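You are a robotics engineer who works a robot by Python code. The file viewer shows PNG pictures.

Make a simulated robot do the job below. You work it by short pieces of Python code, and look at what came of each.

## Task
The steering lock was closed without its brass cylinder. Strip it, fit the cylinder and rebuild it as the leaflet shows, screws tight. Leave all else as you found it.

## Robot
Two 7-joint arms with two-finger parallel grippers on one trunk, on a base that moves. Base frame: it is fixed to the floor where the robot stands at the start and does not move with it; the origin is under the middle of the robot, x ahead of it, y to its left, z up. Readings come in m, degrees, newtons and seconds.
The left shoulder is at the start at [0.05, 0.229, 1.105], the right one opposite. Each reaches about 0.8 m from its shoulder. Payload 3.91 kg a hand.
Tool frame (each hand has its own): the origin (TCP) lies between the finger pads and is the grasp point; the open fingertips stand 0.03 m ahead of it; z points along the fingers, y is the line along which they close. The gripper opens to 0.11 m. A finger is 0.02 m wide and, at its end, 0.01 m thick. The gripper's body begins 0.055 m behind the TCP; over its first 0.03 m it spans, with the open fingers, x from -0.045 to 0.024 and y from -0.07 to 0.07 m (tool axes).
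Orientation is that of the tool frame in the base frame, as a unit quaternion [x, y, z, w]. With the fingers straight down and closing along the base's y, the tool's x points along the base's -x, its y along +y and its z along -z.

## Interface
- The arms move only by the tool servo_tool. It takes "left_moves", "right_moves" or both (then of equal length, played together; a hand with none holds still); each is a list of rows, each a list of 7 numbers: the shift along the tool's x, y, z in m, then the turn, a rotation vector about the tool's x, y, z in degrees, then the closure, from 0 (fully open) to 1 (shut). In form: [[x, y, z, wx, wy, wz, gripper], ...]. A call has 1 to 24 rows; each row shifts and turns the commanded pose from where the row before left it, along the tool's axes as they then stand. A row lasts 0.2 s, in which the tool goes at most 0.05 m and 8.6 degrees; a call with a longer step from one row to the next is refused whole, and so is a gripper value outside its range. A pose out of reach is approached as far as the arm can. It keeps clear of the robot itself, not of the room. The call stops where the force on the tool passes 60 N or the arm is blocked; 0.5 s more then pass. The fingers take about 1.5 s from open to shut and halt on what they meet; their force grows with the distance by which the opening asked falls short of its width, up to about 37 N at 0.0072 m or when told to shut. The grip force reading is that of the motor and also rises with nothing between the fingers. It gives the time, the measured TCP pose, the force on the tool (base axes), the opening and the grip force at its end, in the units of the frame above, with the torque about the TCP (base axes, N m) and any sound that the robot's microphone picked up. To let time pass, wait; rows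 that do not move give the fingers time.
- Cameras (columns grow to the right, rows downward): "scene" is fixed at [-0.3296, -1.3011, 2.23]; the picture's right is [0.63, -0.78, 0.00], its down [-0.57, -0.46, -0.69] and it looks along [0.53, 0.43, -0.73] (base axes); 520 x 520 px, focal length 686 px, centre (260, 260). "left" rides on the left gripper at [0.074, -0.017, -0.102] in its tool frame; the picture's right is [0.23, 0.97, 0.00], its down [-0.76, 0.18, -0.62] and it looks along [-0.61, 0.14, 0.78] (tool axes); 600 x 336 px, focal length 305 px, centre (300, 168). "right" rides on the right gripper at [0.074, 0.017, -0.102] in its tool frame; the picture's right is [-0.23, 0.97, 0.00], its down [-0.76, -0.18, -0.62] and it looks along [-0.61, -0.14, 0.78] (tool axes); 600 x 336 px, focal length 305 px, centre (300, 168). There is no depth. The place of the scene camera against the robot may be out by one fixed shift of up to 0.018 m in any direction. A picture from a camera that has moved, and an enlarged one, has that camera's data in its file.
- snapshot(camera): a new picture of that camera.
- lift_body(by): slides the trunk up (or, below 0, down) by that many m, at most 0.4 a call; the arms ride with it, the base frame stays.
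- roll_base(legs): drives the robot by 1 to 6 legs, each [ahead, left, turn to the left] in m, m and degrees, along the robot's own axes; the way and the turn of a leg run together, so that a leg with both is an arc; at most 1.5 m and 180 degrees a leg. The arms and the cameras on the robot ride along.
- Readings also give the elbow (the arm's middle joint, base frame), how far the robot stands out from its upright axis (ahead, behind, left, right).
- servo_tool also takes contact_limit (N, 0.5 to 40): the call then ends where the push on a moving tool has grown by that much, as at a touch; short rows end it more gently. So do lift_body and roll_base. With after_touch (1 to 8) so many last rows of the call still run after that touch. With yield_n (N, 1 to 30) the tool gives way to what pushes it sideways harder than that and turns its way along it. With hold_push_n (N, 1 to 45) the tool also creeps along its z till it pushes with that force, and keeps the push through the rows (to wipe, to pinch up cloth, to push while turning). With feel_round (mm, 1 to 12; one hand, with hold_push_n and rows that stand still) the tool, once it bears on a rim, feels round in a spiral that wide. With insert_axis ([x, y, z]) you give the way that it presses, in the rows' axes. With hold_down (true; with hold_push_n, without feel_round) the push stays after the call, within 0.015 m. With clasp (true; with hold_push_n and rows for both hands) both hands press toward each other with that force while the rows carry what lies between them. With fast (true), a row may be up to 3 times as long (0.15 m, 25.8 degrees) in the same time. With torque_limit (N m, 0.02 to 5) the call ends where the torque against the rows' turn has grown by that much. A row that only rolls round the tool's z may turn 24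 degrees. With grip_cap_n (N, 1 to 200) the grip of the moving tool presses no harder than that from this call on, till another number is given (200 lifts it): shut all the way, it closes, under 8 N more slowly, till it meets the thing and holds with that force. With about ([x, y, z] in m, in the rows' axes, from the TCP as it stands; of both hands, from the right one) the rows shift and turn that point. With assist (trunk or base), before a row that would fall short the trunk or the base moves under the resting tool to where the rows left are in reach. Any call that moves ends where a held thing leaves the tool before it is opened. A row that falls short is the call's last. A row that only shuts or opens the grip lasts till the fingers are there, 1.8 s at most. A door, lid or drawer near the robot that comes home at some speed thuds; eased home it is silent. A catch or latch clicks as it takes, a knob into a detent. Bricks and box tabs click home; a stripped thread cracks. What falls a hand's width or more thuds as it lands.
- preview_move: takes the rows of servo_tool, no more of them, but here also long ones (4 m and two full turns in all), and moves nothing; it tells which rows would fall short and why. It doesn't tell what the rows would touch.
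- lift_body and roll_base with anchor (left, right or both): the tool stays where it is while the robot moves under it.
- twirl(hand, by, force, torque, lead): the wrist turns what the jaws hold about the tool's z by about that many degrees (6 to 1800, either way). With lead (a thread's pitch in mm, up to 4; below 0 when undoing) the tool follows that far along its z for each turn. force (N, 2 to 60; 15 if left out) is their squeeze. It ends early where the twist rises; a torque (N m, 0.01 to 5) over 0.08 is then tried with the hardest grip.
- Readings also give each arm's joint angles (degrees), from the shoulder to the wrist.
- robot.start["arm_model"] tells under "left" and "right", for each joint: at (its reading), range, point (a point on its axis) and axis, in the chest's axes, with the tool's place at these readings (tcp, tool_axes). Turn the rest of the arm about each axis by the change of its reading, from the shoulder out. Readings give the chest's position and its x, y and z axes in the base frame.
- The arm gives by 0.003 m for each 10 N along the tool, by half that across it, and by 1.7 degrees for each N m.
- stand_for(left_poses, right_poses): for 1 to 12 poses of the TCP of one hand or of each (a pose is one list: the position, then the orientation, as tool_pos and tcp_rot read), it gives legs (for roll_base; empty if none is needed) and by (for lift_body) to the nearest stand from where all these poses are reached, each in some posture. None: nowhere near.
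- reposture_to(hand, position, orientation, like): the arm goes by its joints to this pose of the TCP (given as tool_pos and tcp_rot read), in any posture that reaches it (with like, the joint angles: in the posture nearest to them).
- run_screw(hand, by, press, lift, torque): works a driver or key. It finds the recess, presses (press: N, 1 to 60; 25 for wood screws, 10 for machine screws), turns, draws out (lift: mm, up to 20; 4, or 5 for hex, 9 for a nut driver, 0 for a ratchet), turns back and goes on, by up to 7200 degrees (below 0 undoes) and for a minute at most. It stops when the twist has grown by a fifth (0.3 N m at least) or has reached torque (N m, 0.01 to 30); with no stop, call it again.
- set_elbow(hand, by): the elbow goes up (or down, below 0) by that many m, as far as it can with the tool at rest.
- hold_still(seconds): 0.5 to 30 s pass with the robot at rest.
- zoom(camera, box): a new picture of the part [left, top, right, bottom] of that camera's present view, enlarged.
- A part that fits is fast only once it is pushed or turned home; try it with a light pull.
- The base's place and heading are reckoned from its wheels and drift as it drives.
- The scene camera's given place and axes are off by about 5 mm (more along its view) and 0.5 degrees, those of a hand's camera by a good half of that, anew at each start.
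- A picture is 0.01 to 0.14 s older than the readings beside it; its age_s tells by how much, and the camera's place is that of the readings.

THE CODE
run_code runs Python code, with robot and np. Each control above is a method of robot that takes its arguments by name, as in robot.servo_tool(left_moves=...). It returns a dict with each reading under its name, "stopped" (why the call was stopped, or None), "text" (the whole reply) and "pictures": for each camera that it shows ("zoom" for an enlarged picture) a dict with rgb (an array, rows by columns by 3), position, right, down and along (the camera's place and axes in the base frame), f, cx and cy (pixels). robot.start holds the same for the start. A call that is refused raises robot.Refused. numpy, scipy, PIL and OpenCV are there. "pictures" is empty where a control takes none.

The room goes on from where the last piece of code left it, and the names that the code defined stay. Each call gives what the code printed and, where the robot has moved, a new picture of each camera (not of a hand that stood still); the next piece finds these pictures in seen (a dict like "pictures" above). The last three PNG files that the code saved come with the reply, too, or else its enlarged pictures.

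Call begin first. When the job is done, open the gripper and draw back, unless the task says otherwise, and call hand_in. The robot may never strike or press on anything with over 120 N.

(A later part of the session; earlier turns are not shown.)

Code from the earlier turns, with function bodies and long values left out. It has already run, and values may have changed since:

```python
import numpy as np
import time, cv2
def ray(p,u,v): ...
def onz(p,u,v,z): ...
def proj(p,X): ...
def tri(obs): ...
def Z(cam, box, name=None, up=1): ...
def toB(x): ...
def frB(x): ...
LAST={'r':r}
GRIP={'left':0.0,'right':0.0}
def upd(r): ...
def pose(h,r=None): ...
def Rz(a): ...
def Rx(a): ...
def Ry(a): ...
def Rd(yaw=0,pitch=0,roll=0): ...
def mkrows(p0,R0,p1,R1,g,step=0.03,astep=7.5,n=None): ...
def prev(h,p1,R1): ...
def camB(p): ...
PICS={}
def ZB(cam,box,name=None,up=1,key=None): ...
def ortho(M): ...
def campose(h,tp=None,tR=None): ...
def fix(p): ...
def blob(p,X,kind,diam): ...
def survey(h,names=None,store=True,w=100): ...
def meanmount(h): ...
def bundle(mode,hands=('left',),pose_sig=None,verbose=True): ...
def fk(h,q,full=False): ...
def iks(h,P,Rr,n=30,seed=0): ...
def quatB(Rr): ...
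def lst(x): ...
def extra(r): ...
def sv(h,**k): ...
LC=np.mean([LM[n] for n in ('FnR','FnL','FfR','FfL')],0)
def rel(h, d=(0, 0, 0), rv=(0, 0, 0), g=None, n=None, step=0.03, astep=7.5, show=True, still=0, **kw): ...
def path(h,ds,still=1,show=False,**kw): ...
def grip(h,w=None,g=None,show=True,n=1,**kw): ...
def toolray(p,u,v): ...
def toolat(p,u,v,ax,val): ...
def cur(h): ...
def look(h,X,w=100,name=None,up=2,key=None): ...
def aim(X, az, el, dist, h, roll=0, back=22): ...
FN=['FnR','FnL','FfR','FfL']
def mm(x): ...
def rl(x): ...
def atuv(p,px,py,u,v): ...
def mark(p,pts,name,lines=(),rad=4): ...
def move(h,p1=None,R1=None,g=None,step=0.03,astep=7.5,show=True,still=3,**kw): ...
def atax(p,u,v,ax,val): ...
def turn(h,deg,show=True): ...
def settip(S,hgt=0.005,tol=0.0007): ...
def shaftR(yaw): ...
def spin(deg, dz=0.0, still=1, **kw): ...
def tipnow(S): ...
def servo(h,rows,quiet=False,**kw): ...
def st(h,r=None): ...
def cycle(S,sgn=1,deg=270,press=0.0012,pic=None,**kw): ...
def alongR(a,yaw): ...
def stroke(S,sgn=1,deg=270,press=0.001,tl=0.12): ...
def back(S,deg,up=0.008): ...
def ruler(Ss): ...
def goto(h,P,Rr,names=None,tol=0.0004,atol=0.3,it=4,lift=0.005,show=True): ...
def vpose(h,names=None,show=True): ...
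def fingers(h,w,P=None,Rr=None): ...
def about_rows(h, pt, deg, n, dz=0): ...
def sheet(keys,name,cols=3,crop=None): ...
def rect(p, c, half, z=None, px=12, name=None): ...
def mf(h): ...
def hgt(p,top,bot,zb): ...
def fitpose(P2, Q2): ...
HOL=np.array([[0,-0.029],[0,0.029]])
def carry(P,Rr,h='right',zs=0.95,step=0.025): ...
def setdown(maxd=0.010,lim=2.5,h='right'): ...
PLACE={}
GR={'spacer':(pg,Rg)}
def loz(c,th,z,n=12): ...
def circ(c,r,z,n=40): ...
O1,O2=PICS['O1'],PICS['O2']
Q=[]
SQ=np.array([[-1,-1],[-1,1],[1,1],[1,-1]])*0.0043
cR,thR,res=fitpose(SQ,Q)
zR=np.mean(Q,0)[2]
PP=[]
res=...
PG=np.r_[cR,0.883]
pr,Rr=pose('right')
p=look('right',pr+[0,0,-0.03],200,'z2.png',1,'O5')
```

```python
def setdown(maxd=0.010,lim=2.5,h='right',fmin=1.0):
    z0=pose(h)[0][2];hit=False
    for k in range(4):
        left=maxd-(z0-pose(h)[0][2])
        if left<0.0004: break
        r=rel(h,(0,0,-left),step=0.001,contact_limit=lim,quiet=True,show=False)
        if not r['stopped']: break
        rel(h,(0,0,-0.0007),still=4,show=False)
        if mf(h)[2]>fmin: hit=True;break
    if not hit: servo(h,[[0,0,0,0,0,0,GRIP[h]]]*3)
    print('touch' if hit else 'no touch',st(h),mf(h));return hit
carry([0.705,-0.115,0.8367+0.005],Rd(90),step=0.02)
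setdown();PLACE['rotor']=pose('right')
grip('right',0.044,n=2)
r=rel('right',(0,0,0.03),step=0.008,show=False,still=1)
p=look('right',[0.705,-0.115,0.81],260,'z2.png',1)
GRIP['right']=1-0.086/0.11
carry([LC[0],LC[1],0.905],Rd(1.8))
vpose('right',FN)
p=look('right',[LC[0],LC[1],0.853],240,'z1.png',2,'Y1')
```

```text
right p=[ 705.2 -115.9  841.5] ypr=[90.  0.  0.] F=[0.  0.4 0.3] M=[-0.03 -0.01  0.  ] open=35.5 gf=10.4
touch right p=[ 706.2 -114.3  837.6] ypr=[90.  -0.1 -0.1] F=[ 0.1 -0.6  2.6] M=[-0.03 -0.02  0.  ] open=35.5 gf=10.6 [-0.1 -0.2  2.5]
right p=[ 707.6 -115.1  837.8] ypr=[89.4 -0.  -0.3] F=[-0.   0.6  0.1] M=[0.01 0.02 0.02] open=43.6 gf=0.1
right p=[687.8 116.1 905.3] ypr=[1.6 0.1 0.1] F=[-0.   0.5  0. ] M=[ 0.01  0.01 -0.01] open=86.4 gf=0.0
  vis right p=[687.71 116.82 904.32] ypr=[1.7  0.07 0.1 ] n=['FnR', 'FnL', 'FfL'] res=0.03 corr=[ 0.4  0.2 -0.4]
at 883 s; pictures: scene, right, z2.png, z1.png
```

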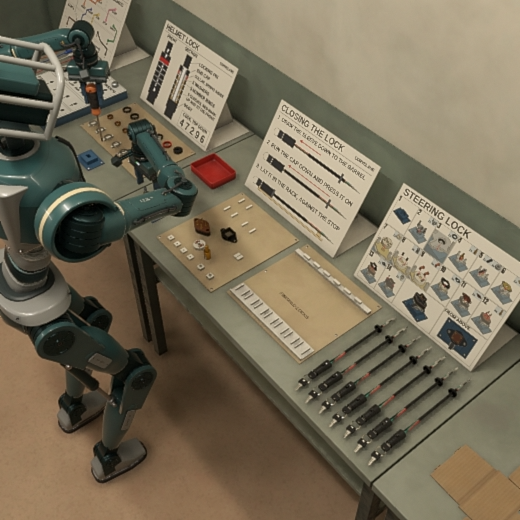

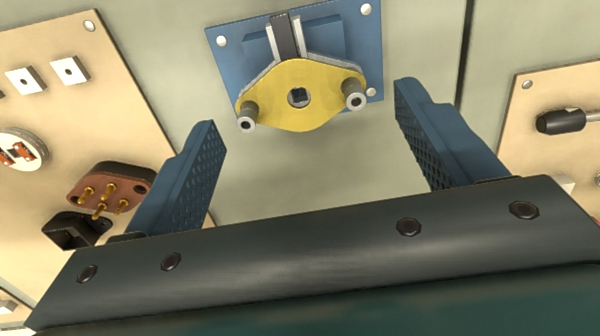

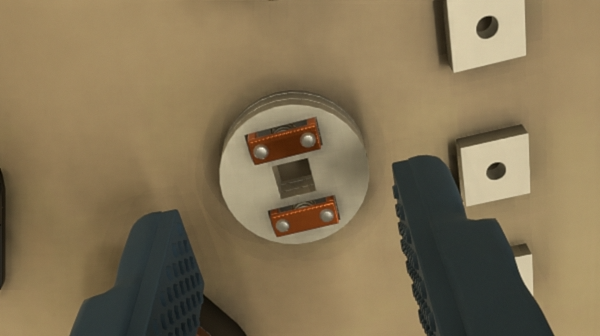

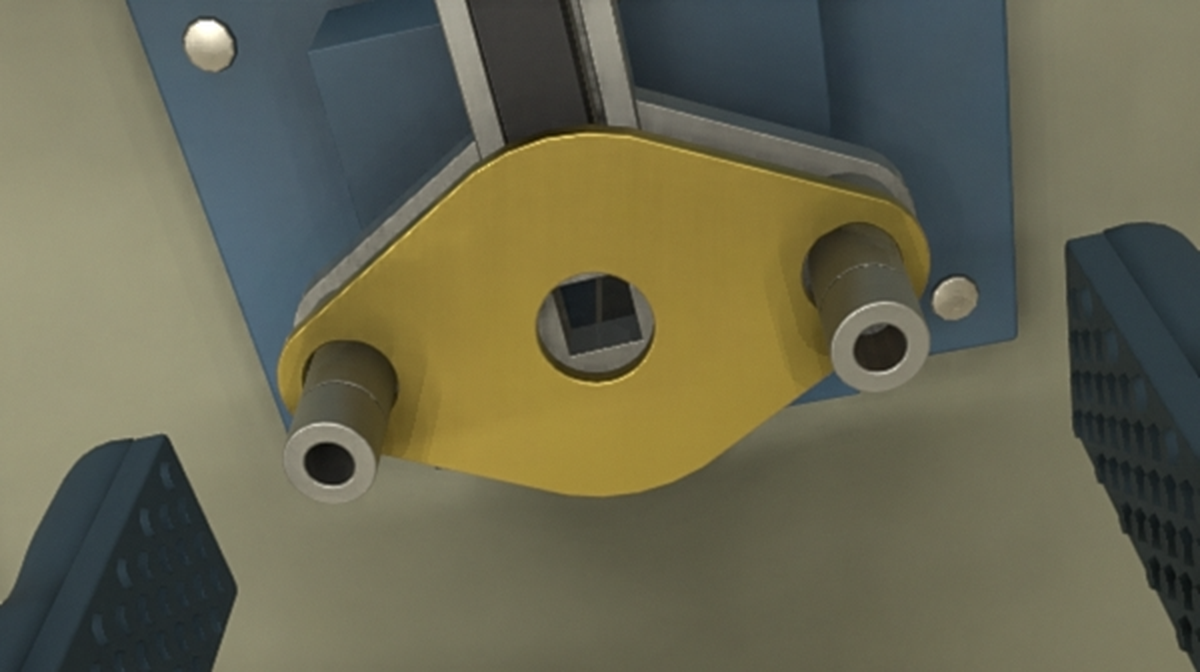

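```python
Y1=PICS['Y1']
cH,thH,res=fitpose(HOL,[onz(Y1,*uv,0.8686) for uv in ((329,462),(880,346))]);print('posts',mm(cH-LC[:2]),thH,res)
cY=onz(Y1,596,327,0.8503);print('hole',rl(cY),mm(np.linalg.norm(onz(Y1,537,327,0.8503)-onz(Y1,655,327,0.8503))))
PG=np.r_[cY[:2]*0.5+cH*0.5,0.8735]
grip('right',0.083,show=False)
goto('right',PG+[0,0,0.016],Rd(thH),FN)
r=rel('right',(0,0,-0.016),step=0.004,contact_limit=4,still=2)
pg,Rg=vpose('right',FN);print(mm(pg-PG))
grip('right',0,grip_cap_n=12,n=2)
GR['yellow']=vpose('right',FN,show=False)
p=look('right',[LC[0],LC[1],0.855],300,None,1,'Y2')
r=rel('right',(0,0,0.006),step=0.003,still=3);print(mf('right'))
vpose('right',FN)
p=look('right',[LC[0],LC[1],0.855],300,None,1,'Y3')
sheet(['Y2','Y3'],'z1.png',2)
```

```text
posts [ 0.03 -0.58] 1.8312977486901194 0.010133260560929447
hole [ -0.04  -0.72 850.3 ] 13.22
  goto err [-0.32  0.01  0.29] rot [ 0.12  0.16 -0.14] lm=['FnR', 'FnL'] it=1
right p=[688.4 114.4 872.9] ypr=[1.6 0.1 0.1] F=[-0.6 -0.4 -0.6] M=[ 0.06 -0.02  0.06] open=83.2 gf=0.2
  vis right p=[687.58 114.54 873.32] ypr=[1.68 0.09 0.11] n=['FnR', 'FnL'] res=0.01 corr=[ 0.3  0.7 -0.2]
[-0.25 -0.02 -0.18]
right p=[688.5 114.5 873. ] ypr=[1.6 0.1 0.1] F=[-1.1  0.2 -0.4] M=[ 0.01  0.03 -0.02] open=74.1 gf=9.8
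right p=[687.2 115.  879.1] ypr=[1.6 0.1 0.1] F=[-0.1  0.1 -0.8] M=[0.01 0.01 0.  ] open=74.1 gf=9.6
[ 0.3 -0.4 -0.2]
  vis right p=[687.63 114.69 879.16] ypr=[1.69 0.13 0.12] n=['FnR', 'FnL'] res=0.00 corr=[0.7 0.6 0.2]
at 888 s; pictures: scene, right, z1.png
```

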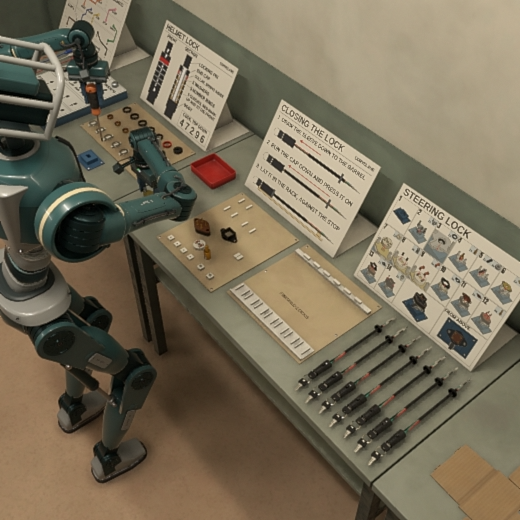

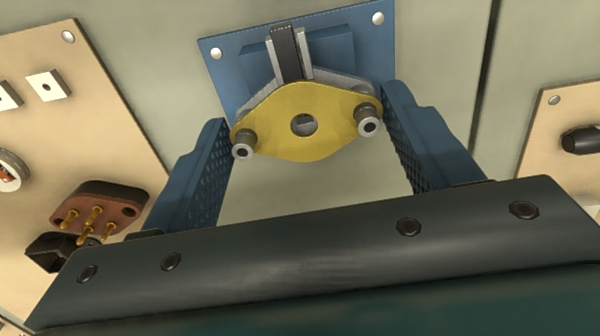

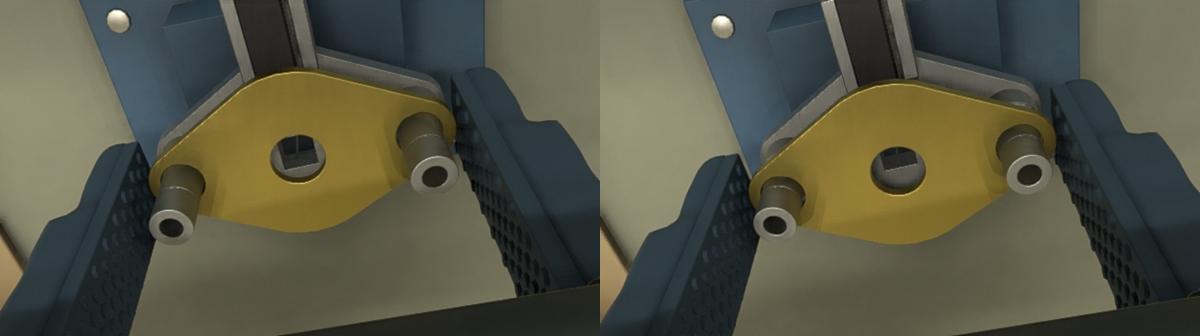

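```python
r=rel('right',(0,0,0.025),step=0.004,still=3);print(mf('right'))
pr,Rr=pose('right');p=look('right',pr+[0,0,-0.025],300,None,1,'Y4')
carry([0.870,-0.1447,0.8355+0.012],Rd(0),step=0.02);print(LAST['r']['right_joint angles'])
pr,Rr=pose('right');p=look('right',pr+[0,0,-0.025],300,None,1,'Y5')
mark(p,[[0.859,-0.1636,0.8095],[0.859,-0.1254,0.8095]],'z2.png')
sheet(['Y4','Y5'],'z1.png',2)
```

```text
right p=[687.  115.1 905.1] ypr=[1.6 0.1 0.1] F=[ 0.3 -0.1 -0.5] M=[ 0.    0.   -0.04] open=74.1 gf=10.3
[-0.2 -0.1 -0.1]
right p=[ 869.5 -143.8  846.7] ypr=[-0.1 -0.1 -0.2] F=[-0.1  0.7 -0.5] M=[ 0.02 -0.03  0.01] open=74.1 gf=10.1
[67.9, 15.5, -77.5, 51.5, 69.3, -81.6, 35.6]
at 897 s; pictures: scene, right, z2.png, z1.png
```

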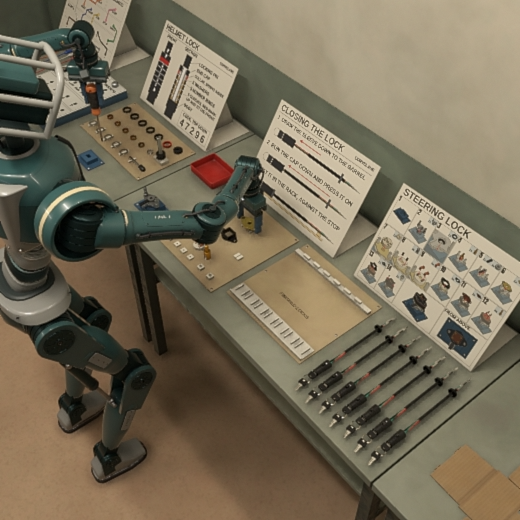

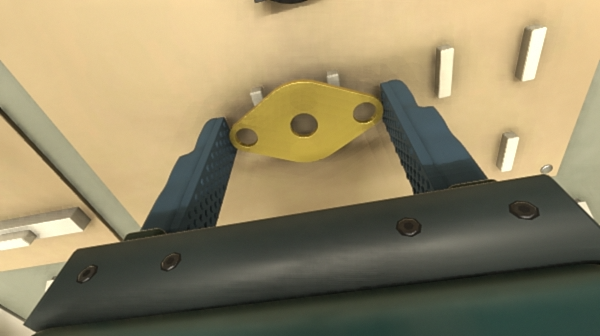

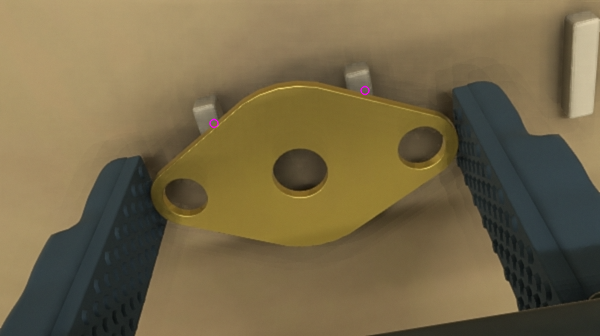

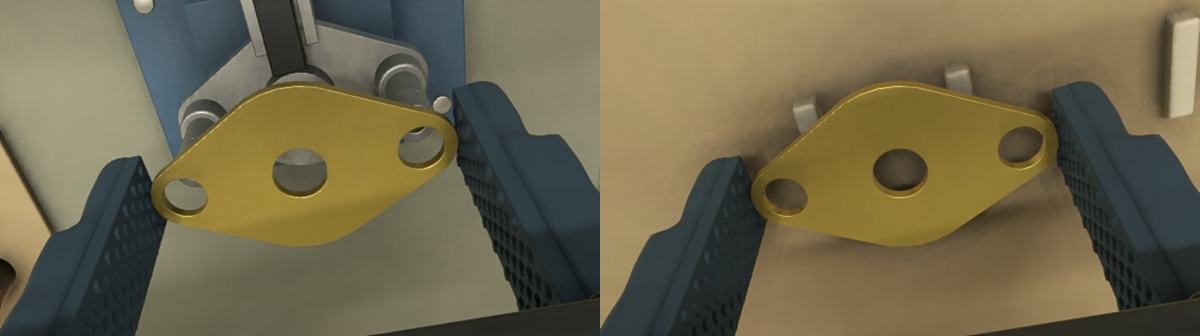

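```python
r=rel('right',(-0.0025,-0.0015,-0.006),step=0.004,still=2,show=False)
setdown(0.009);PLACE['yellow']=pose('right')
grip('right',0.083,n=2)
r=rel('right',(0,0,0.03),step=0.008,show=False,still=1)
p=look('right',[0.868,-0.146,0.81],260,'z2.png',1)
GRIP['right']=0
carry([LC[0]+0.025,LC[1],0.925],Rd(0,18))
vpose('right',FN)
p=look('right',[LC[0]-0.005,LC[1],0.845],200,'z1.png',2,'W1')
r=move('right',[LC[0]-0.008,LC[1]-0.02,0.915],Rd(60,-8))
vpose('right',FN)
p=look('right',[LC[0]-0.005,LC[1],0.845],180,'z3.png',2,'W2')
```

```text
touch right p=[ 868.7 -145.2  838.7] ypr=[-0.1 -0.1 -0.1] F=[-0.1 -1.1  2.7] M=[ 0.03  0.01 -0.05] open=74.1 gf=10.4 [-0.3 -0.5  2.5]
right p=[ 867.3 -145.7  836.2] ypr=[-0.1 -0.1 -0.1] F=[-0.8 -0.8 -0.1] M=[-0.02 -0.01  0.02] open=83.2 gf=0.2
right p=[712.  115.7 924.5] ypr=[ 0.5 18.2  0.3] F=[-0.3  0.   0.5] M=[-0.02  0.01  0.  ] open=110.0 gf=0.0
  vis right p=[712.07 115.95 925.26] ypr=[ 0.45 18.15  0.29] n=['FnL', 'FfR', 'FfL'] res=0.04 corr=[ 0.6 -0.3 -0. ]
right p=[681.9  94.3 915.6] ypr=[59.8 -7.8  0.2] F=[ 0.6  0.1 -0.2] M=[ 0.05 -0.02  0.03] open=110.0 gf=0.0
  vis right p=[680.79  94.37 915.07] ypr=[59.85 -7.84  0.11] n=['FnL', 'FfR'] res=0.01 corr=[-0.3  0.6 -0.8]
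at 918 s; pictures: scene, right, z2.png, z1.png, z3.png
```

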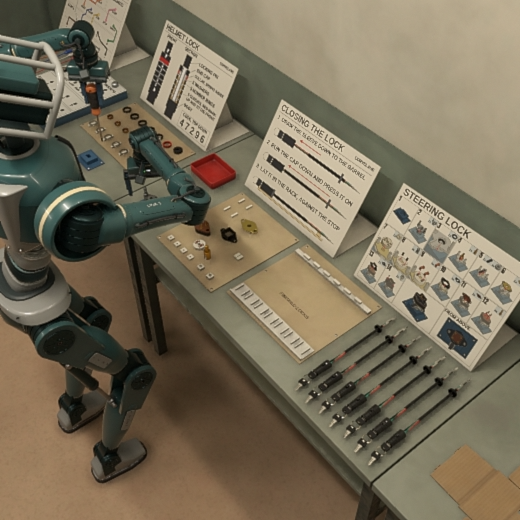

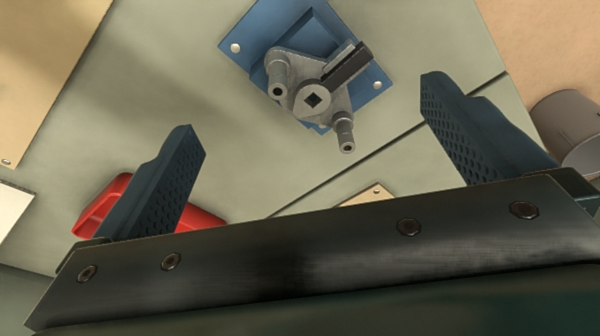

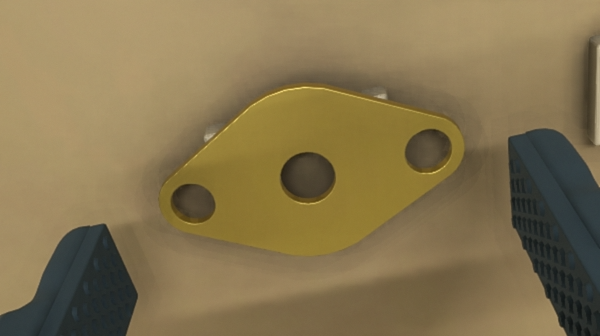

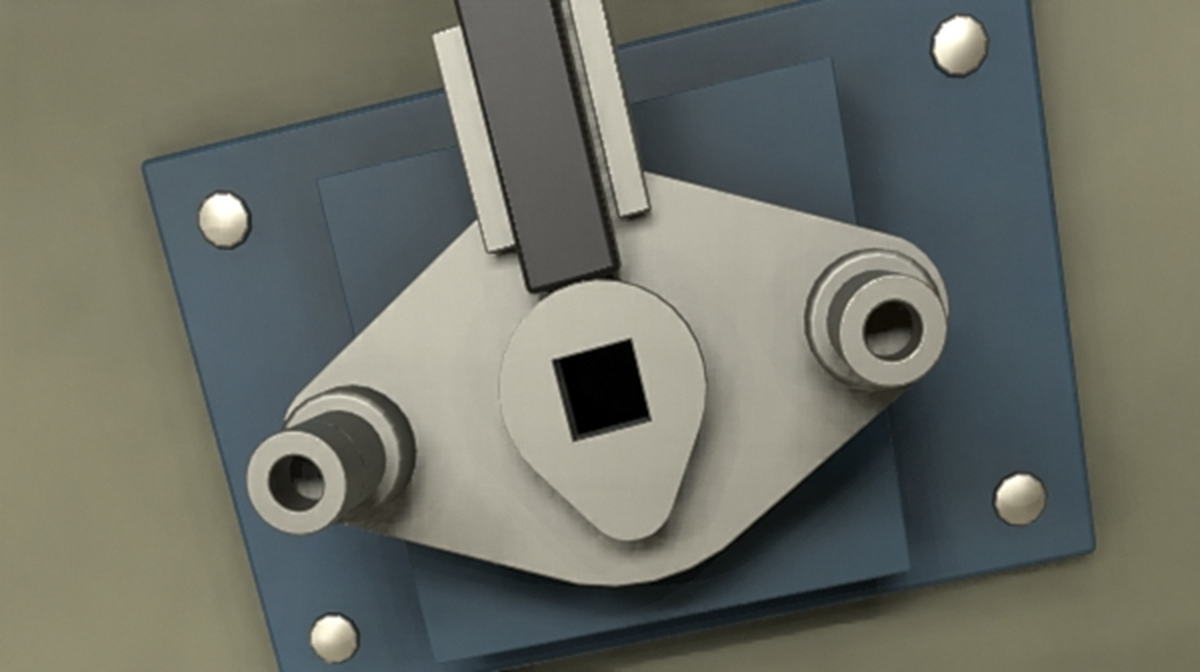

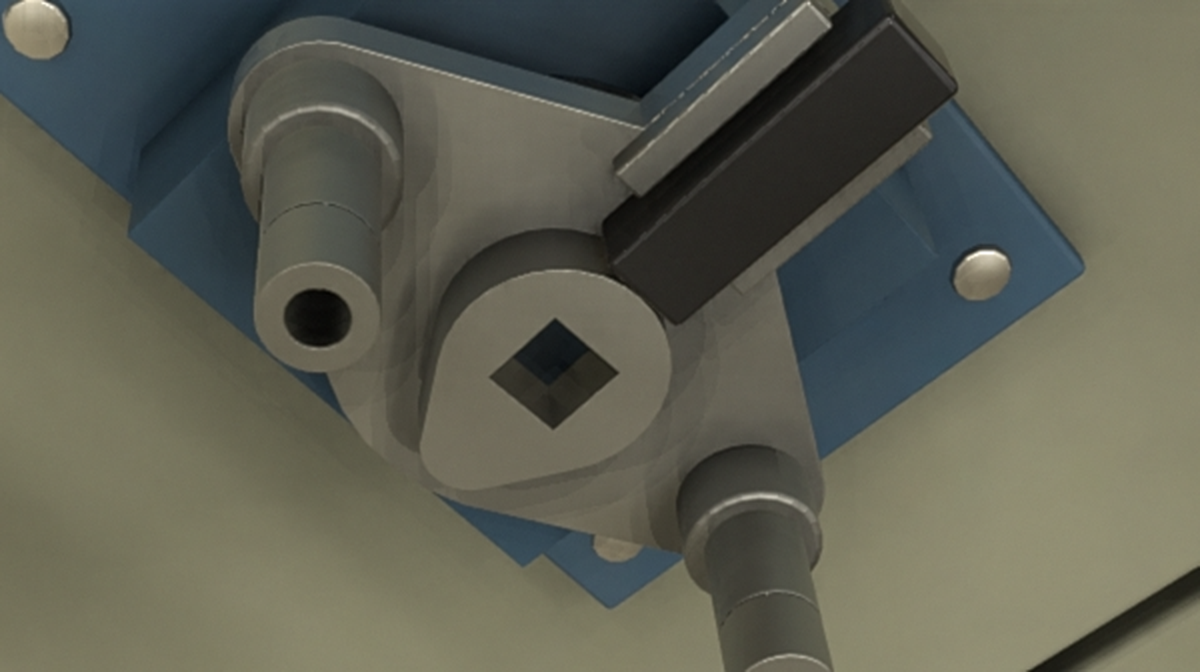

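```python
W1,W2=PICS['W1'],PICS['W2']
Q=[]
for a_,b_ in (((553,359),(556,318)),((632,338),(620,373)),((652,419),(553,430)),((574,442),(489,376))):
    X,res=tri([(W1,*a_),(W2,*b_)]);Q.append(X);print(rl(X),res*1000)
cC,thC,res=fitpose(SQ,Q);zC=np.mean(Q,0)[2];print('cam',mm(cC-LC[:2]),thC,res,zC)
print('lobe',rl(onz(W1,634,540,zC)),'base',rl(onz(W1,577,282,zC)),'sides',rl(onz(W1,501,415,zC)),rl(onz(W1,704,365,zC)))
for nm,a_,b_ in (('b in R',(528,291),(612,262)),('b in L',(617,267),(677,323)),('rail in R',(485,252),(615,168))):
    X,res=tri([(W1,*a_),(W2,*b_)]);print(nm,rl(X),res*1000)
BO=[onz(W2,893,16,0.8462),onz(W2,957,85,0.8462)];print('b out',rl(BO[0]),rl(BO[1]))
print('rails inner',rl(onz(W1,513,245,0.8416)),rl(onz(W1,618,216,0.8416)),rl(onz(W1,458,28,0.8416)),rl(onz(W1,575,0,0.8416)))
cH,thH,res=fitpose(HOL,[onz(W1,*uv,0.8686) for uv in ((296,483),(892,329))]);print('posts',mm(cH-LC[:2]),thH,res)
print('collar',rl(onz(W1,808,320,0.8473)),rl(onz(W1,404,450,0.8473)))
```

```text
[ -3.89  -4.97 846.18] [0.1 0.1]
[ -4.28   3.62 846.19] [0. 0.]
[  4.28   4.   846.31] [0.1 0.1]
[  4.84  -4.6  845.97] [0. 0.]
cam [ 0.24 -0.49] 2.8152911410922563 0.09195475737544534 0.8461643095839778
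lobe [ 16.26  -0.39 846.16] base [-10.89  -0.85 846.16] sides [  0.51 -11.63 846.16] [ -0.09  10.47 846.16]
b in R [-11.19  -5.96 846.41] [0.1 0.1]
b in L [-11.39   3.45 845.72] [0.1 0.1]
rail in R [-15.81 -10.19 841.1 ] [0. 0.]
b out [-42.28  -6.98 846.2 ] [-42.8    1.71 846.2 ]
rails inner [-15.87  -7.05 841.6 ] [-16.34   4.39 841.6 ] [-37.25  -7.91 841.6 ] [-37.18   4.3  841.6 ]
posts [ 0.07 -0.57] 2.2484220073140873 0.04055709313530165
collar [ -2.34  21.8  847.3 ] [  1.85 -22.52 847.3 ]
at 918 s; pictures: none, as the robot has not moved
```

```python
def toH(X,c=None,th=None):
    c=cH if c is None else c;th=thH if th is None else th
    return Rz(-th)[:2,:2]@(np.asarray(X)[:2]-c)
def frH(x,z,c=None,th=None):
    c=cH if c is None else c;th=thH if th is None else th
    return np.r_[c+Rz(th)[:2,:2]@np.asarray(x,float),z]
cB=LC[:2]+np.array([-26.9,-1.93])/1e3;BOLT_H=toH(cB);print('bolt in housing',mm(BOLT_H),'cam',mm(toH(cC)),thC-thH)
r=move('right',np.r_[cB,0.915],Rd(2.5),show=False)
grip('right',0.017,show=False,grip_cap_n=200)
PG=np.r_[cB,0.8724]
r=move('right',PG+[0,0,0.012],Rd(2.5),step=0.01,show=False)
goto('right',PG+[0,0,0.012],Rd(2.5),FN)
r=rel('right',(0,0,PG[2]-cur('right')[0][2]),step=0.004,contact_limit=4,still=2)
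pg,Rg=vpose('right',FN);print(mm(pg-PG))
grip('right',0,grip_cap_n=10,n=2)
GR['bolt']=vpose('right',FN,show=False)
p=look('right',np.r_[cB,0.846],200,None,1,'Y2')
r=rel('right',(0,0,0.02),step=0.003,still=3);print(mf('right'))
vpose('right',FN)
p=look('right',np.r_[cB,0.856],200,None,1,'Y3')
sheet(['Y2','Y3'],'z1.png',2)
```

```text
bolt in housing [-27.   -0.3] cam [0.17 0.08] 0.566869133778169
  goto err [ 0.47 -0.44 -0.18] rot [ 0.19 -0.22 -0.32] lm=['FnR', 'FnL'] it=3
right p=[660.9 112.8 873.2] ypr=[ 2.2 -0.2  0.1] F=[ 0.1 -0.2  0.2] M=[-0.02  0.01 -0.02] open=16.8 gf=0.0
  vis right p=[661.58 112.95 871.99] ypr=[ 2.16 -0.2   0.19] n=['FnR', 'FnL'] res=0.01 corr=[ 0.4  0.5 -0.6]
[ 0.64 -0.34 -0.41]
right p=[660.9 112.9 873.3] ypr=[ 2.2 -0.2  0.1] F=[ 1.  -0.7  0.3] M=[-0.04 -0.02  0.01] open=8.9 gf=13.9
right p=[661.3 112.4 891.9] ypr=[ 2.2 -0.2  0.1] F=[ 0.7  0.5 -0.9] M=[0.03 0.03 0.  ] open=8.9 gf=14.3
[ 0.3  0.2 -0. ]
  vis right p=[661.5  112.46 892.66] ypr=[ 2.17 -0.23  0.18] n=['FnR', 'FnL'] res=0.00 corr=[ 0.4  0.  -0.2]
at 933 s; pictures: scene, right, z1.png
```

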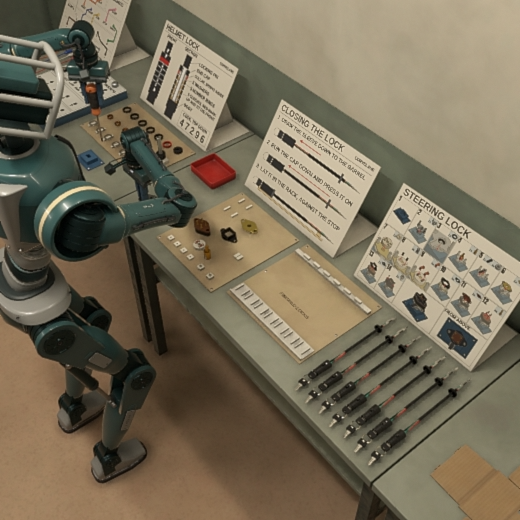

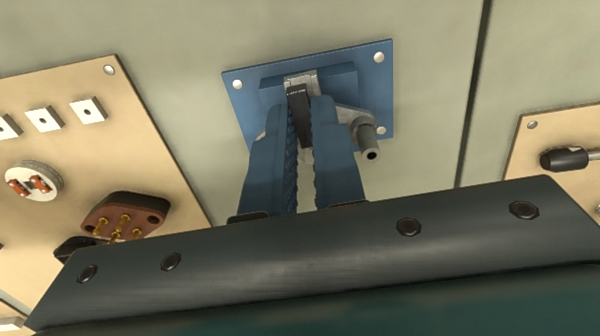

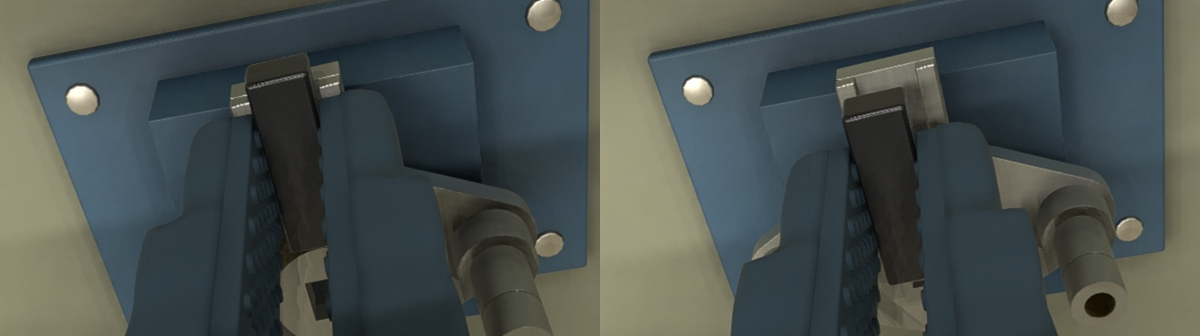

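```python
carry([0.70,-0.035,0.8365+0.005],Rd(0),step=0.025)
setdown();PLACE['bolt']=pose('right')
grip('right',0.018,n=2)
r=rel('right',(0,0,0.03),step=0.008,show=False,still=1)
GRIP['right']=1-0.036/0.11
PG=np.r_[cC+Rz(thC)[:2,:2]@[0.0025,0],0.8722]
carry(PG+[0,-0.02,0.04],Rd(90+thC,-6))
vpose('right',FN)
p=look('right',np.r_[cC,zC],200,None,1,'Y2')
r=move('right',PG+[0,0,0.03],Rd(90+thC),step=0.01,show=False)
r=move('right',PG+[0,0,0.014],Rd(90+thC),step=0.01,show=False)
goto('right',PG+[0,0,0.014],Rd(90+thC),FN)
pr,Rr=cur('right')
p=look('right',np.r_[cC,zC],160,'z1.png',2,'Y3')
mark(p,[np.r_[cC,zC]],'z1.png',fingers('right',0.036,np.r_[pr[:2],zC+0.03],Rr))
```

```text
right p=[701.9 -34.8 841.1] ypr=[ 0.  -0.2  0.1] F=[-0.3 -0.2 -0.7] M=[-0.03  0.03  0.  ] open=8.9 gf=14.1
touch right p=[701.4 -36.  838.1] ypr=[ 0.  -0.3  0.2] F=[ 0.5 -0.3  2.4] M=[-0.03 -0.02 -0.02] open=8.9 gf=13.7 [ 0.4 -0.5  2.2]
right p=[700.5 -35.1 836.4] ypr=[ 0.  -0.2  0.1] F=[0.8 0.2 0.5] M=[-0.03  0.03 -0.01] open=18.3 gf=0.0
right p=[691.   95.2 912.2] ypr=[92.8 -6.3  0.2] F=[-0.2 -0.   0. ] M=[ 0.   -0.01  0.02] open=36.3 gf=0.1
  vis right p=[690.99  95.11 911.35] ypr=[92.72 -6.22  0.15] n=['FfR', 'FfL'] res=0.02 corr=[-0.  -0.1 -0.6]
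  goto err [ 0.36 -0.15  0.03] rot [ 0.21 -0.14 -0.08] lm=['FfL'] it=2
at 958 s; pictures: scene, right, z1.png
```

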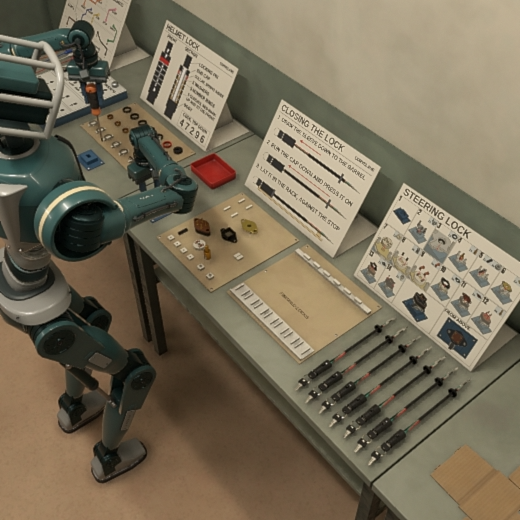

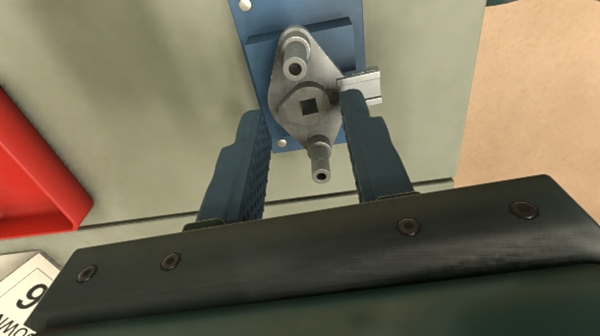

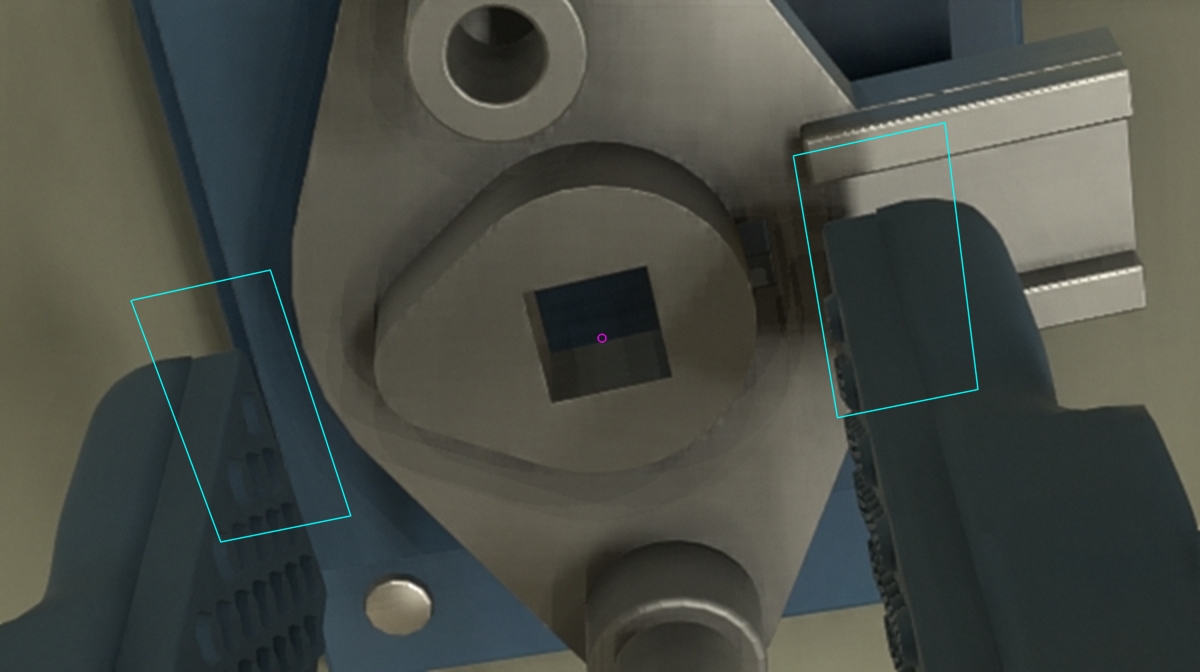

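```python
r=rel('right',(0,0,-0.014),step=0.004,contact_limit=4,still=2)
pg,Rg=vpose('right',FN);print(mm(pg-PG))
grip('right',0,grip_cap_n=10,n=2)
GR['cam']=vpose('right',FN,show=False)
p=look('right',np.r_[cC,zC],160,None,1,'Y2')
r=rel('right',(0,0,0.04),step=0.004,still=3);print(mf('right'))
pr,Rr=vpose('right',FN)
p=look('right',pr+[0,0,-0.035],220,None,1,'Y3')
sheet(['Y2','Y3'],'z1.png',2)
```

```text
right p=[691.6 114.  872.5] ypr=[92.7 -0.2 -0.1] F=[0.2 0.  0.8] M=[-0.01  0.02  0.02] open=36.3 gf=0.0
  vis right p=[690.89 115.14 871.98] ypr=[92.7  -0.29 -0.1 ] n=['FfR', 'FfL'] res=0.01 corr=[-0.5  1.2 -0.3]
[ 0.32  0.29 -0.22]
right p=[691.1 113.7 872.5] ypr=[92.8 -0.2 -0.1] F=[ 1.1  0.7 -0.4] M=[-0.04  0.02 -0.06] open=26.4 gf=7.4
right p=[691.  114.  912.5] ypr=[92.8 -0.2 -0.1] F=[-0.5  0.4 -0.6] M=[ 0.02 -0.02 -0.03] open=26.4 gf=7.2
[ 0.4 -0.1 -0.1]
  vis right p=[690.77 114.18 912.61] ypr=[92.77 -0.24 -0.11] n=[] res=0.00 corr=[0. 0. 0.]
at 963 s; pictures: scene, right, z1.png
```

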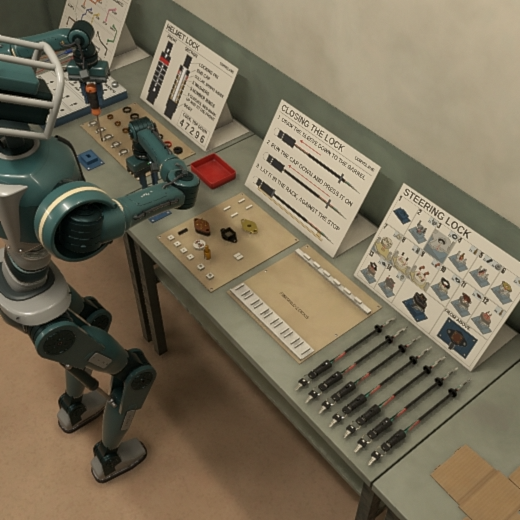

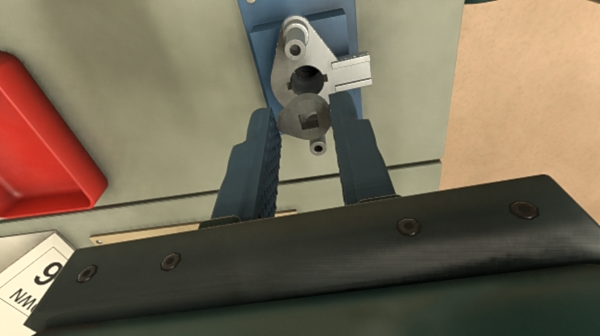

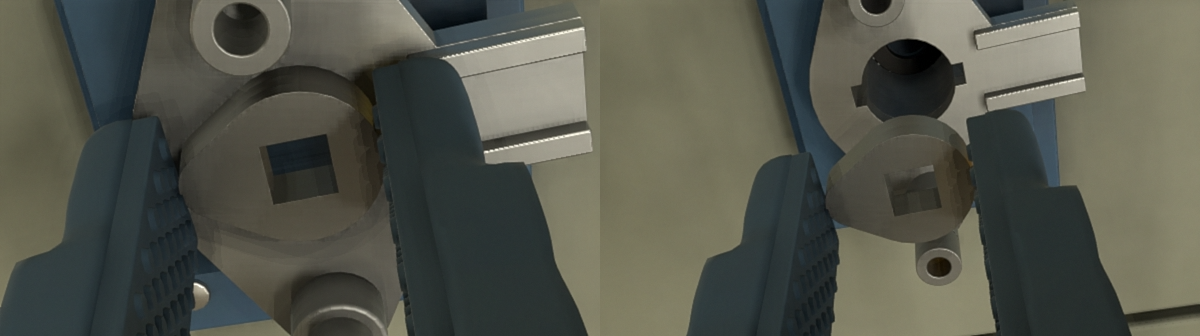

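```python
carry([0.698,-0.071,0.8365+0.005],Rd(90),step=0.025)
setdown();PLACE['cam']=pose('right')
grip('right',0.034,n=2)
r=rel('right',(0,0,0.03),step=0.008,show=False,still=1)
GRIP['right']=0
P,Rr=aim([LC[0],LC[1],0.839],0,88,0.2,'right',back=21);print(P)
carry(P,Rr)
vpose('right',FN)
p=look('right',[LC[0],LC[1],0.835],90,'z1.png',2,'V1')
p=look('right',[LC[0],LC[1],0.85],200,None,2,'V1w')
r=move('right',[LC[0],LC[1],0.915],Rd(0,0))
vpose('right',FN)
p=look('right',[LC[0],LC[1],0.845],200,'z2.png',2,'V2')
```

```text
right p=[698.3 -71.9 843.1] ypr=[90.4  0.   0. ] F=[ 0.4  0.8 -1.2] M=[ 0.02 -0.01  0.04] open=26.4 gf=7.2
touch right p=[697.9 -71.1 838.4] ypr=[90.4 -0.1 -0.1] F=[-0.2 -0.5  3. ] M=[ 0.02 -0.02  0.01] open=26.4 gf=7.0 [-0.2  0.2  2.5]
right p=[698.1 -71.8 836.8] ypr=[90.4 -0.1 -0.1] F=[0.2 0.7 0.3] M=[ 0.02 -0.02 -0.01] open=34.4 gf=0.2
[0.7157 0.1003 0.9171]
right p=[715.   99.4 916.7] ypr=[-0.1 19.2  0.5] F=[ 0.  -0.2  0.2] M=[ 0.01 -0.02  0.01] open=110.0 gf=0.1
  vis right p=[715.26 100.76 916.56] ypr=[-0.05 19.13  0.43] n=['FnL', 'FfR', 'FfL'] res=0.01 corr=[ 0.7  0.7 -0.2]
right p=[687.3 115.  914.3] ypr=[ 0.  -0.1  0. ] F=[-0.4  0.3 -0.2] M=[-0.01 -0.01 -0.01] open=110.0 gf=0.0
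  vis right p=[686.78 115.69 914.97] ypr=[ 0.09 -0.07  0.07] n=['FnR', 'FfL'] res=0.01 corr=[ 0.2 -0.1  0.4]
at 982 s; pictures: scene, right, z1.png, z2.png
```

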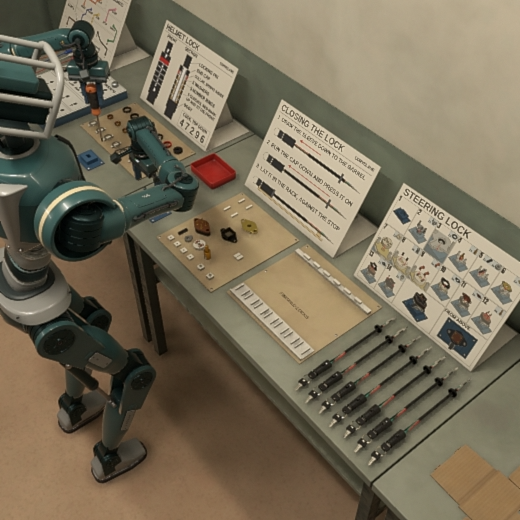

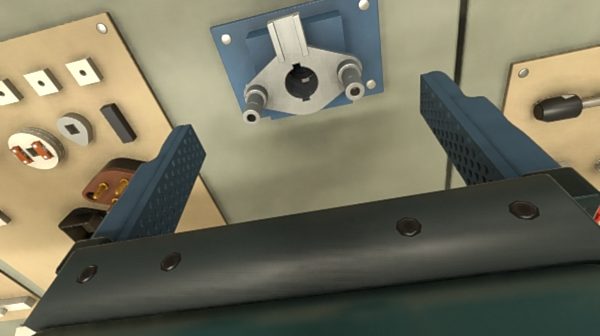

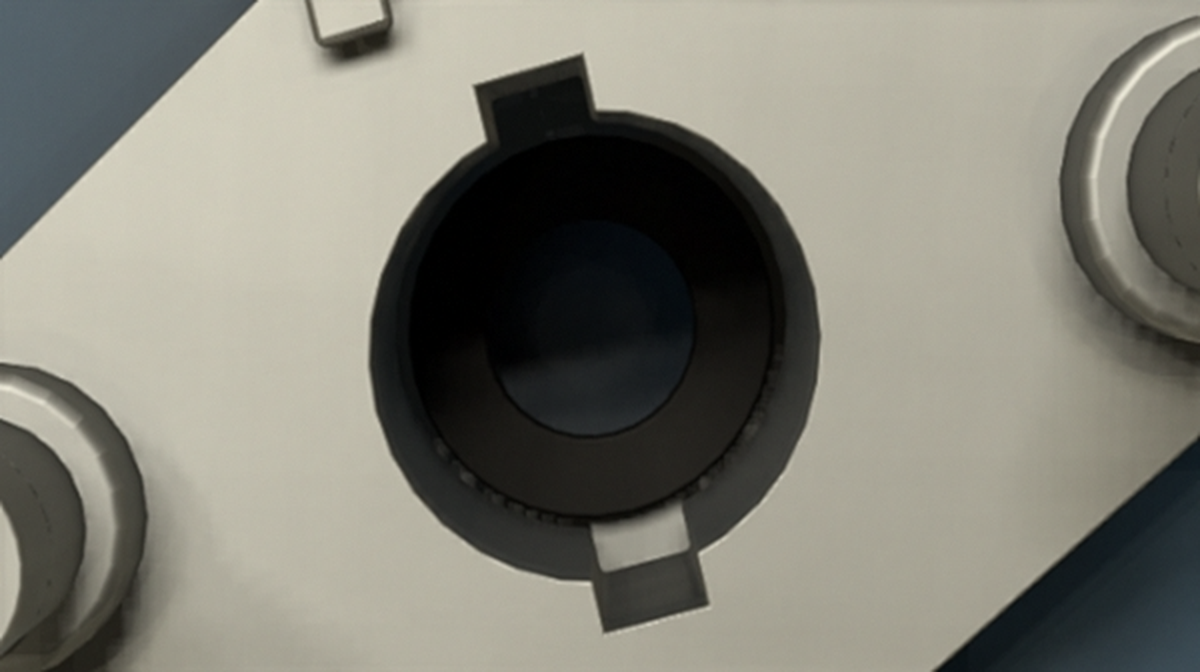

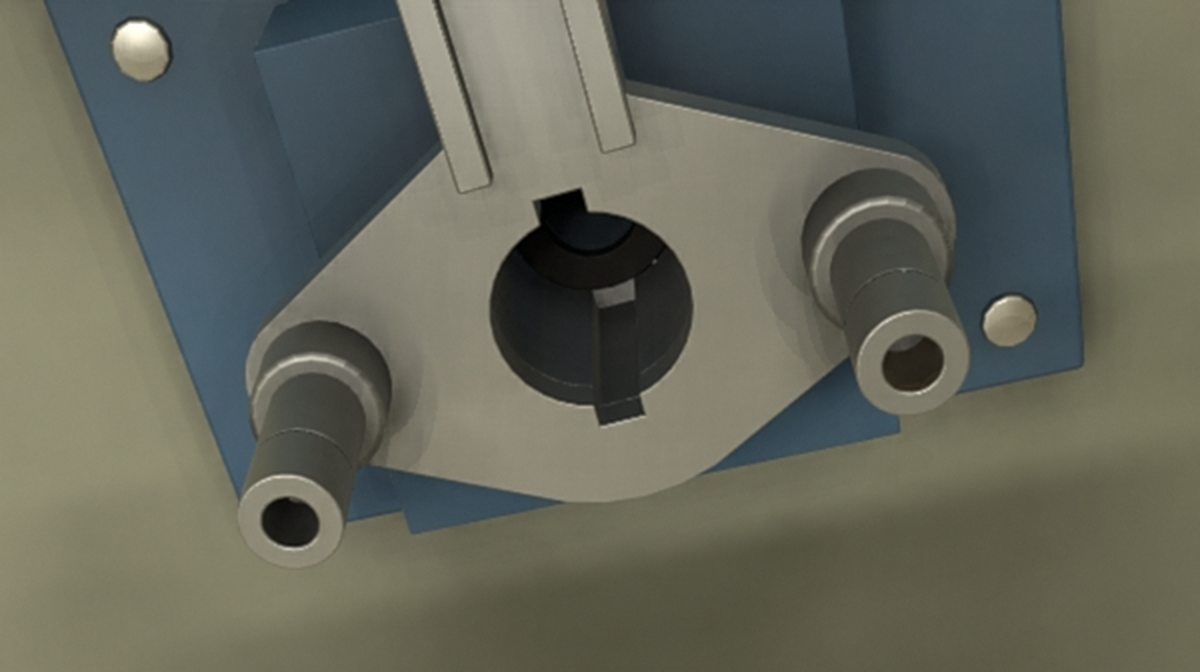

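```python
V1,V2=PICS['V1'],PICS['V2']
Q=[]
for a_,b_ in (((473,86),(533,201)),((583,53),(582,188)),((710,604),(645,416)),((604,633),(600,426))):
    X,res=tri([(V1,*a_),(V2,*b_)]);Q.append(X);print(rl(X),res*1000)
print('slots',fitpose(np.array([[-13,-2.6],[-13,2.6],[13,2.6],[13,-2.6]])/1e3,Q)[1:],mm(np.mean(Q,0)[:2]-LC[:2]))
cH,thH,res=fitpose(HOL,[onz(V2,*uv,0.8686) for uv in ((290,521),(913,362))]);print('posts',mm(cH-LC[:2]),thH,res)
print('bore dia',mm(np.linalg.norm(onz(V1,370,345,0.839)-onz(V1,820,345,0.839))))
X,res=tri([(V1,591,437),(V2,592,253)]);print('seal inner edge',rl(X),res*1000)
CY=np.array([0.699,-0.167,0.8514])
for i,az in enumerate((35,125)):
    P,Rr=aim(CY-[0,0,0.022],az,42,0.2,'right',back=24);print(P)
    if i==0: carry(P,Rr)
    else: move('right',P,Rr)
    vpose('right',['h1','h2','h3','h4'])
    p=look('right',CY-[0,0,0.022],150,None,1,'CY%d'%i)
P,Rr=aim(CY-[0,0,0.022],195,50,0.2,'right',back=24);print(P);move('right',P,Rr)
vpose('right',['h1','h2','h3','h4'])
p=look('right',CY-[0,0,0.022],150,None,1,'CY2')
for k in range(3): PICS['CYb%d'%k]={'rgb':cv2.resize(np.ascontiguousarray(PICS['CY%d'%k]['rgb'][:,200:400]),None,fx=2,fy=2,interpolation=cv2.INTER_CUBIC)}
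sheet(['CYb0','CYb1','CYb2'],'z1.png',3)
```

```text
[-12.26  -3.81 838.56] [0. 0.]
[-12.55   1.3  838.97] [0. 0.]
[ 12.77   2.42 838.73] [0.1 0.1]
[ 13.13  -2.67 838.07] [0. 0.]
slots (np.float64(2.599380055437146), np.float64(0.3683275567163413)) [ 0.27 -0.69]
posts [-0.02 -0.68] 2.654214608300162 0.01239245009665435
bore dia 20.94
seal inner edge [  5.83  -1.73 807.75] [0. 0.]
[ 0.6747 -0.2022  0.8979]
right p=[ 676.1 -201.7  897.1] ypr=[ 34.6 -23.7   0.5] F=[ 1.1  0.5 -0.3] M=[ 0.03  0.01 -0.02] open=110.0 gf=0.0
  vis right p=[ 675.9  -201.61  896.73] ypr=[ 34.57 -23.77   0.48] n=['h1', 'h2', 'h3'] res=0.01 corr=[0.3 0.2 0. ]
[ 0.7342 -0.1913  0.8979]
right p=[ 735.  -190.4  899.3] ypr=[125.4 -23.5  -0.2] F=[-0.4  0.5  0.3] M=[ 0.04 -0.01 -0.01] open=110.0 gf=0.0
  vis right p=[ 734.5  -190.88  899.51] ypr=[125.29 -23.61  -0.21] n=['h1', 'h2', 'h3', 'h4'] res=0.02 corr=[ 0.1 -0.4  0.3]
[ 0.7243 -0.1448  0.9029]
right p=[ 724.5 -144.4  903. ] ypr=[-165.   -16.1   -0.1] F=[ 1.4 -0.1  0.2] M=[-0.01  0.01  0.01] open=110.0 gf=0.0
  vis right p=[ 724.45 -144.89  903.58] ypr=[-164.98  -16.12   -0.16] n=['h1', 'h2', 'h3', 'h4'] res=0.01 corr=[-0.5 -0.8  0.5]
at 994 s; pictures: scene, right, z1.png
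```

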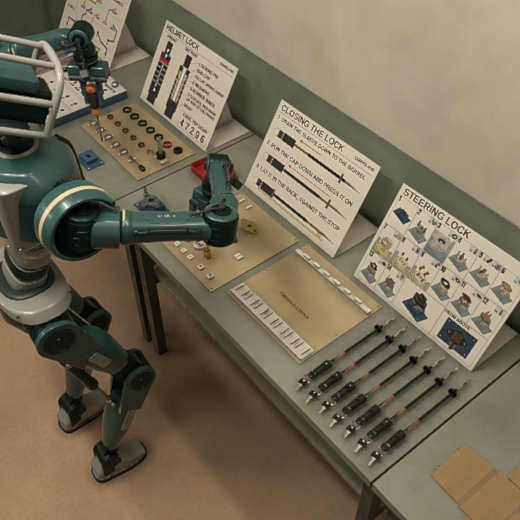

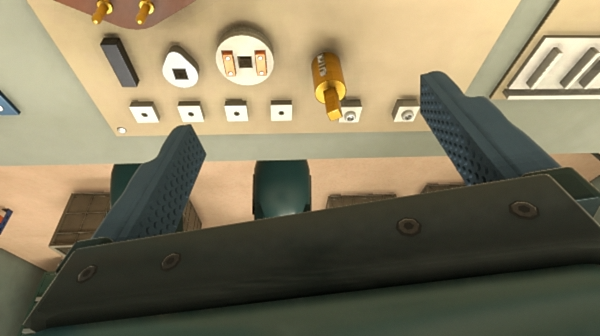

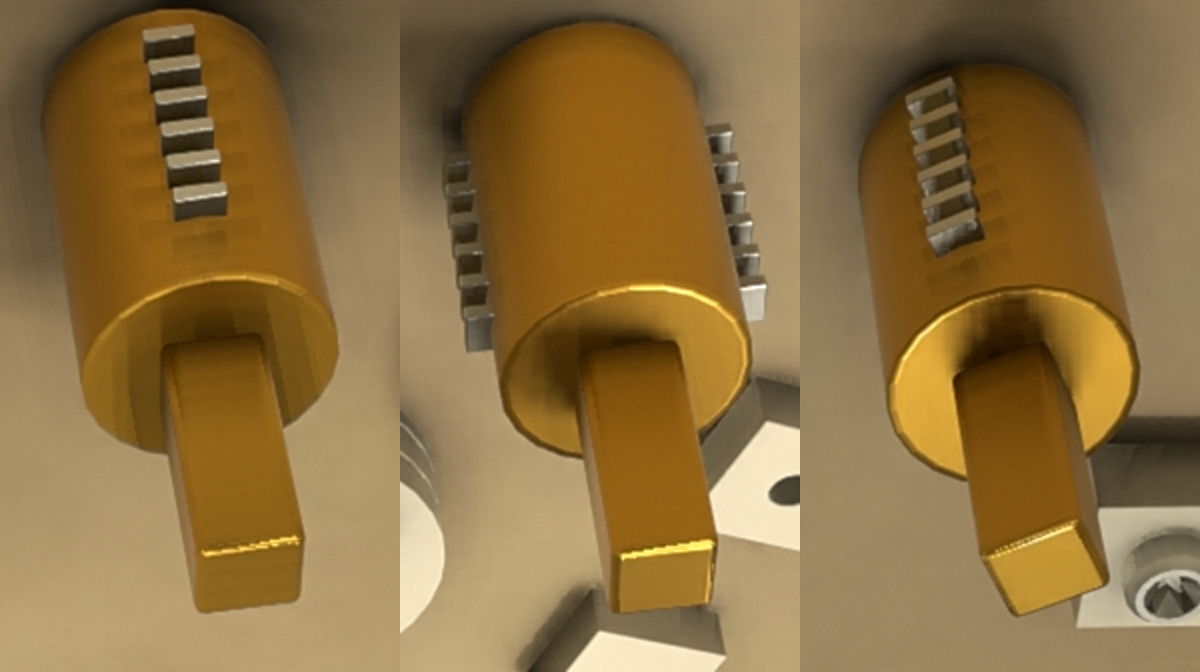

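```python
SQ8=np.array([[-1,-1],[-1,1],[1,1],[1,-1]])*0.004
est=[]
for k,az,pts in (('CY0',0,((299.5,274.5),(351.5,268.5),(350,300),(299.5,306.5))),('CY1',90,((307,278.5),(358,271),(356,301),(307,306.5))),('CY2',180,((291,278.5),(338.5,260),(355,291.5),(308,307.5)))):
    c,th,res=fitpose(SQ8,[onz(PICS[k],*uv,0.8514) for uv in pts]);th=(th-az+180)%360-180;print(mm(c),th,res);est.append(np.r_[c,th])
est=np.mean(est,0);cCY,thCY=est[:2],est[2]
r=rel('right',(0,0,0.03),show=False)
r=move('right',np.r_[cCY,0.93],Rd(110),show=False)
r=move('right',np.r_[cCY,0.92],Rd(thCY),show=False)
grip('right',0.016,show=False,grip_cap_n=200)
PG=np.r_[cCY,0.8654]
HH=['h1','h2','h3','h4']
r=move('right',PG+[0,0,0.024],Rd(thCY),step=0.01,show=False)
goto('right',PG+[0,0,0.024],Rd(thCY),HH)
pr,Rr=cur('right')
p=look('right',np.r_[cCY,0.845],140,'z1.png',2,'Y3')
sq=np.c_[np.vstack([SQ8,SQ8[:1]])@Rz(thCY)[:2,:2].T+cCY,np.full(5,0.8514)]
mark(p,[],'z1.png',[sq,circ(cCY,0.01,0.8314)])
```

```text
[ 700.26 -165.65] 27.260084137077826 0.30379599791197087
[ 695.54 -164.84] 28.51305210113577 0.5452817565608503
[ 695.19 -168.31] 27.76340954984039 0.6233793877273852
  goto err [0.14 1.21 0.07] rot [-0.28  0.03  0.04] lm=['h1', 'h2', 'h3', 'h4'] it=3
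at 1009 s; pictures: scene, right, z1.png
```

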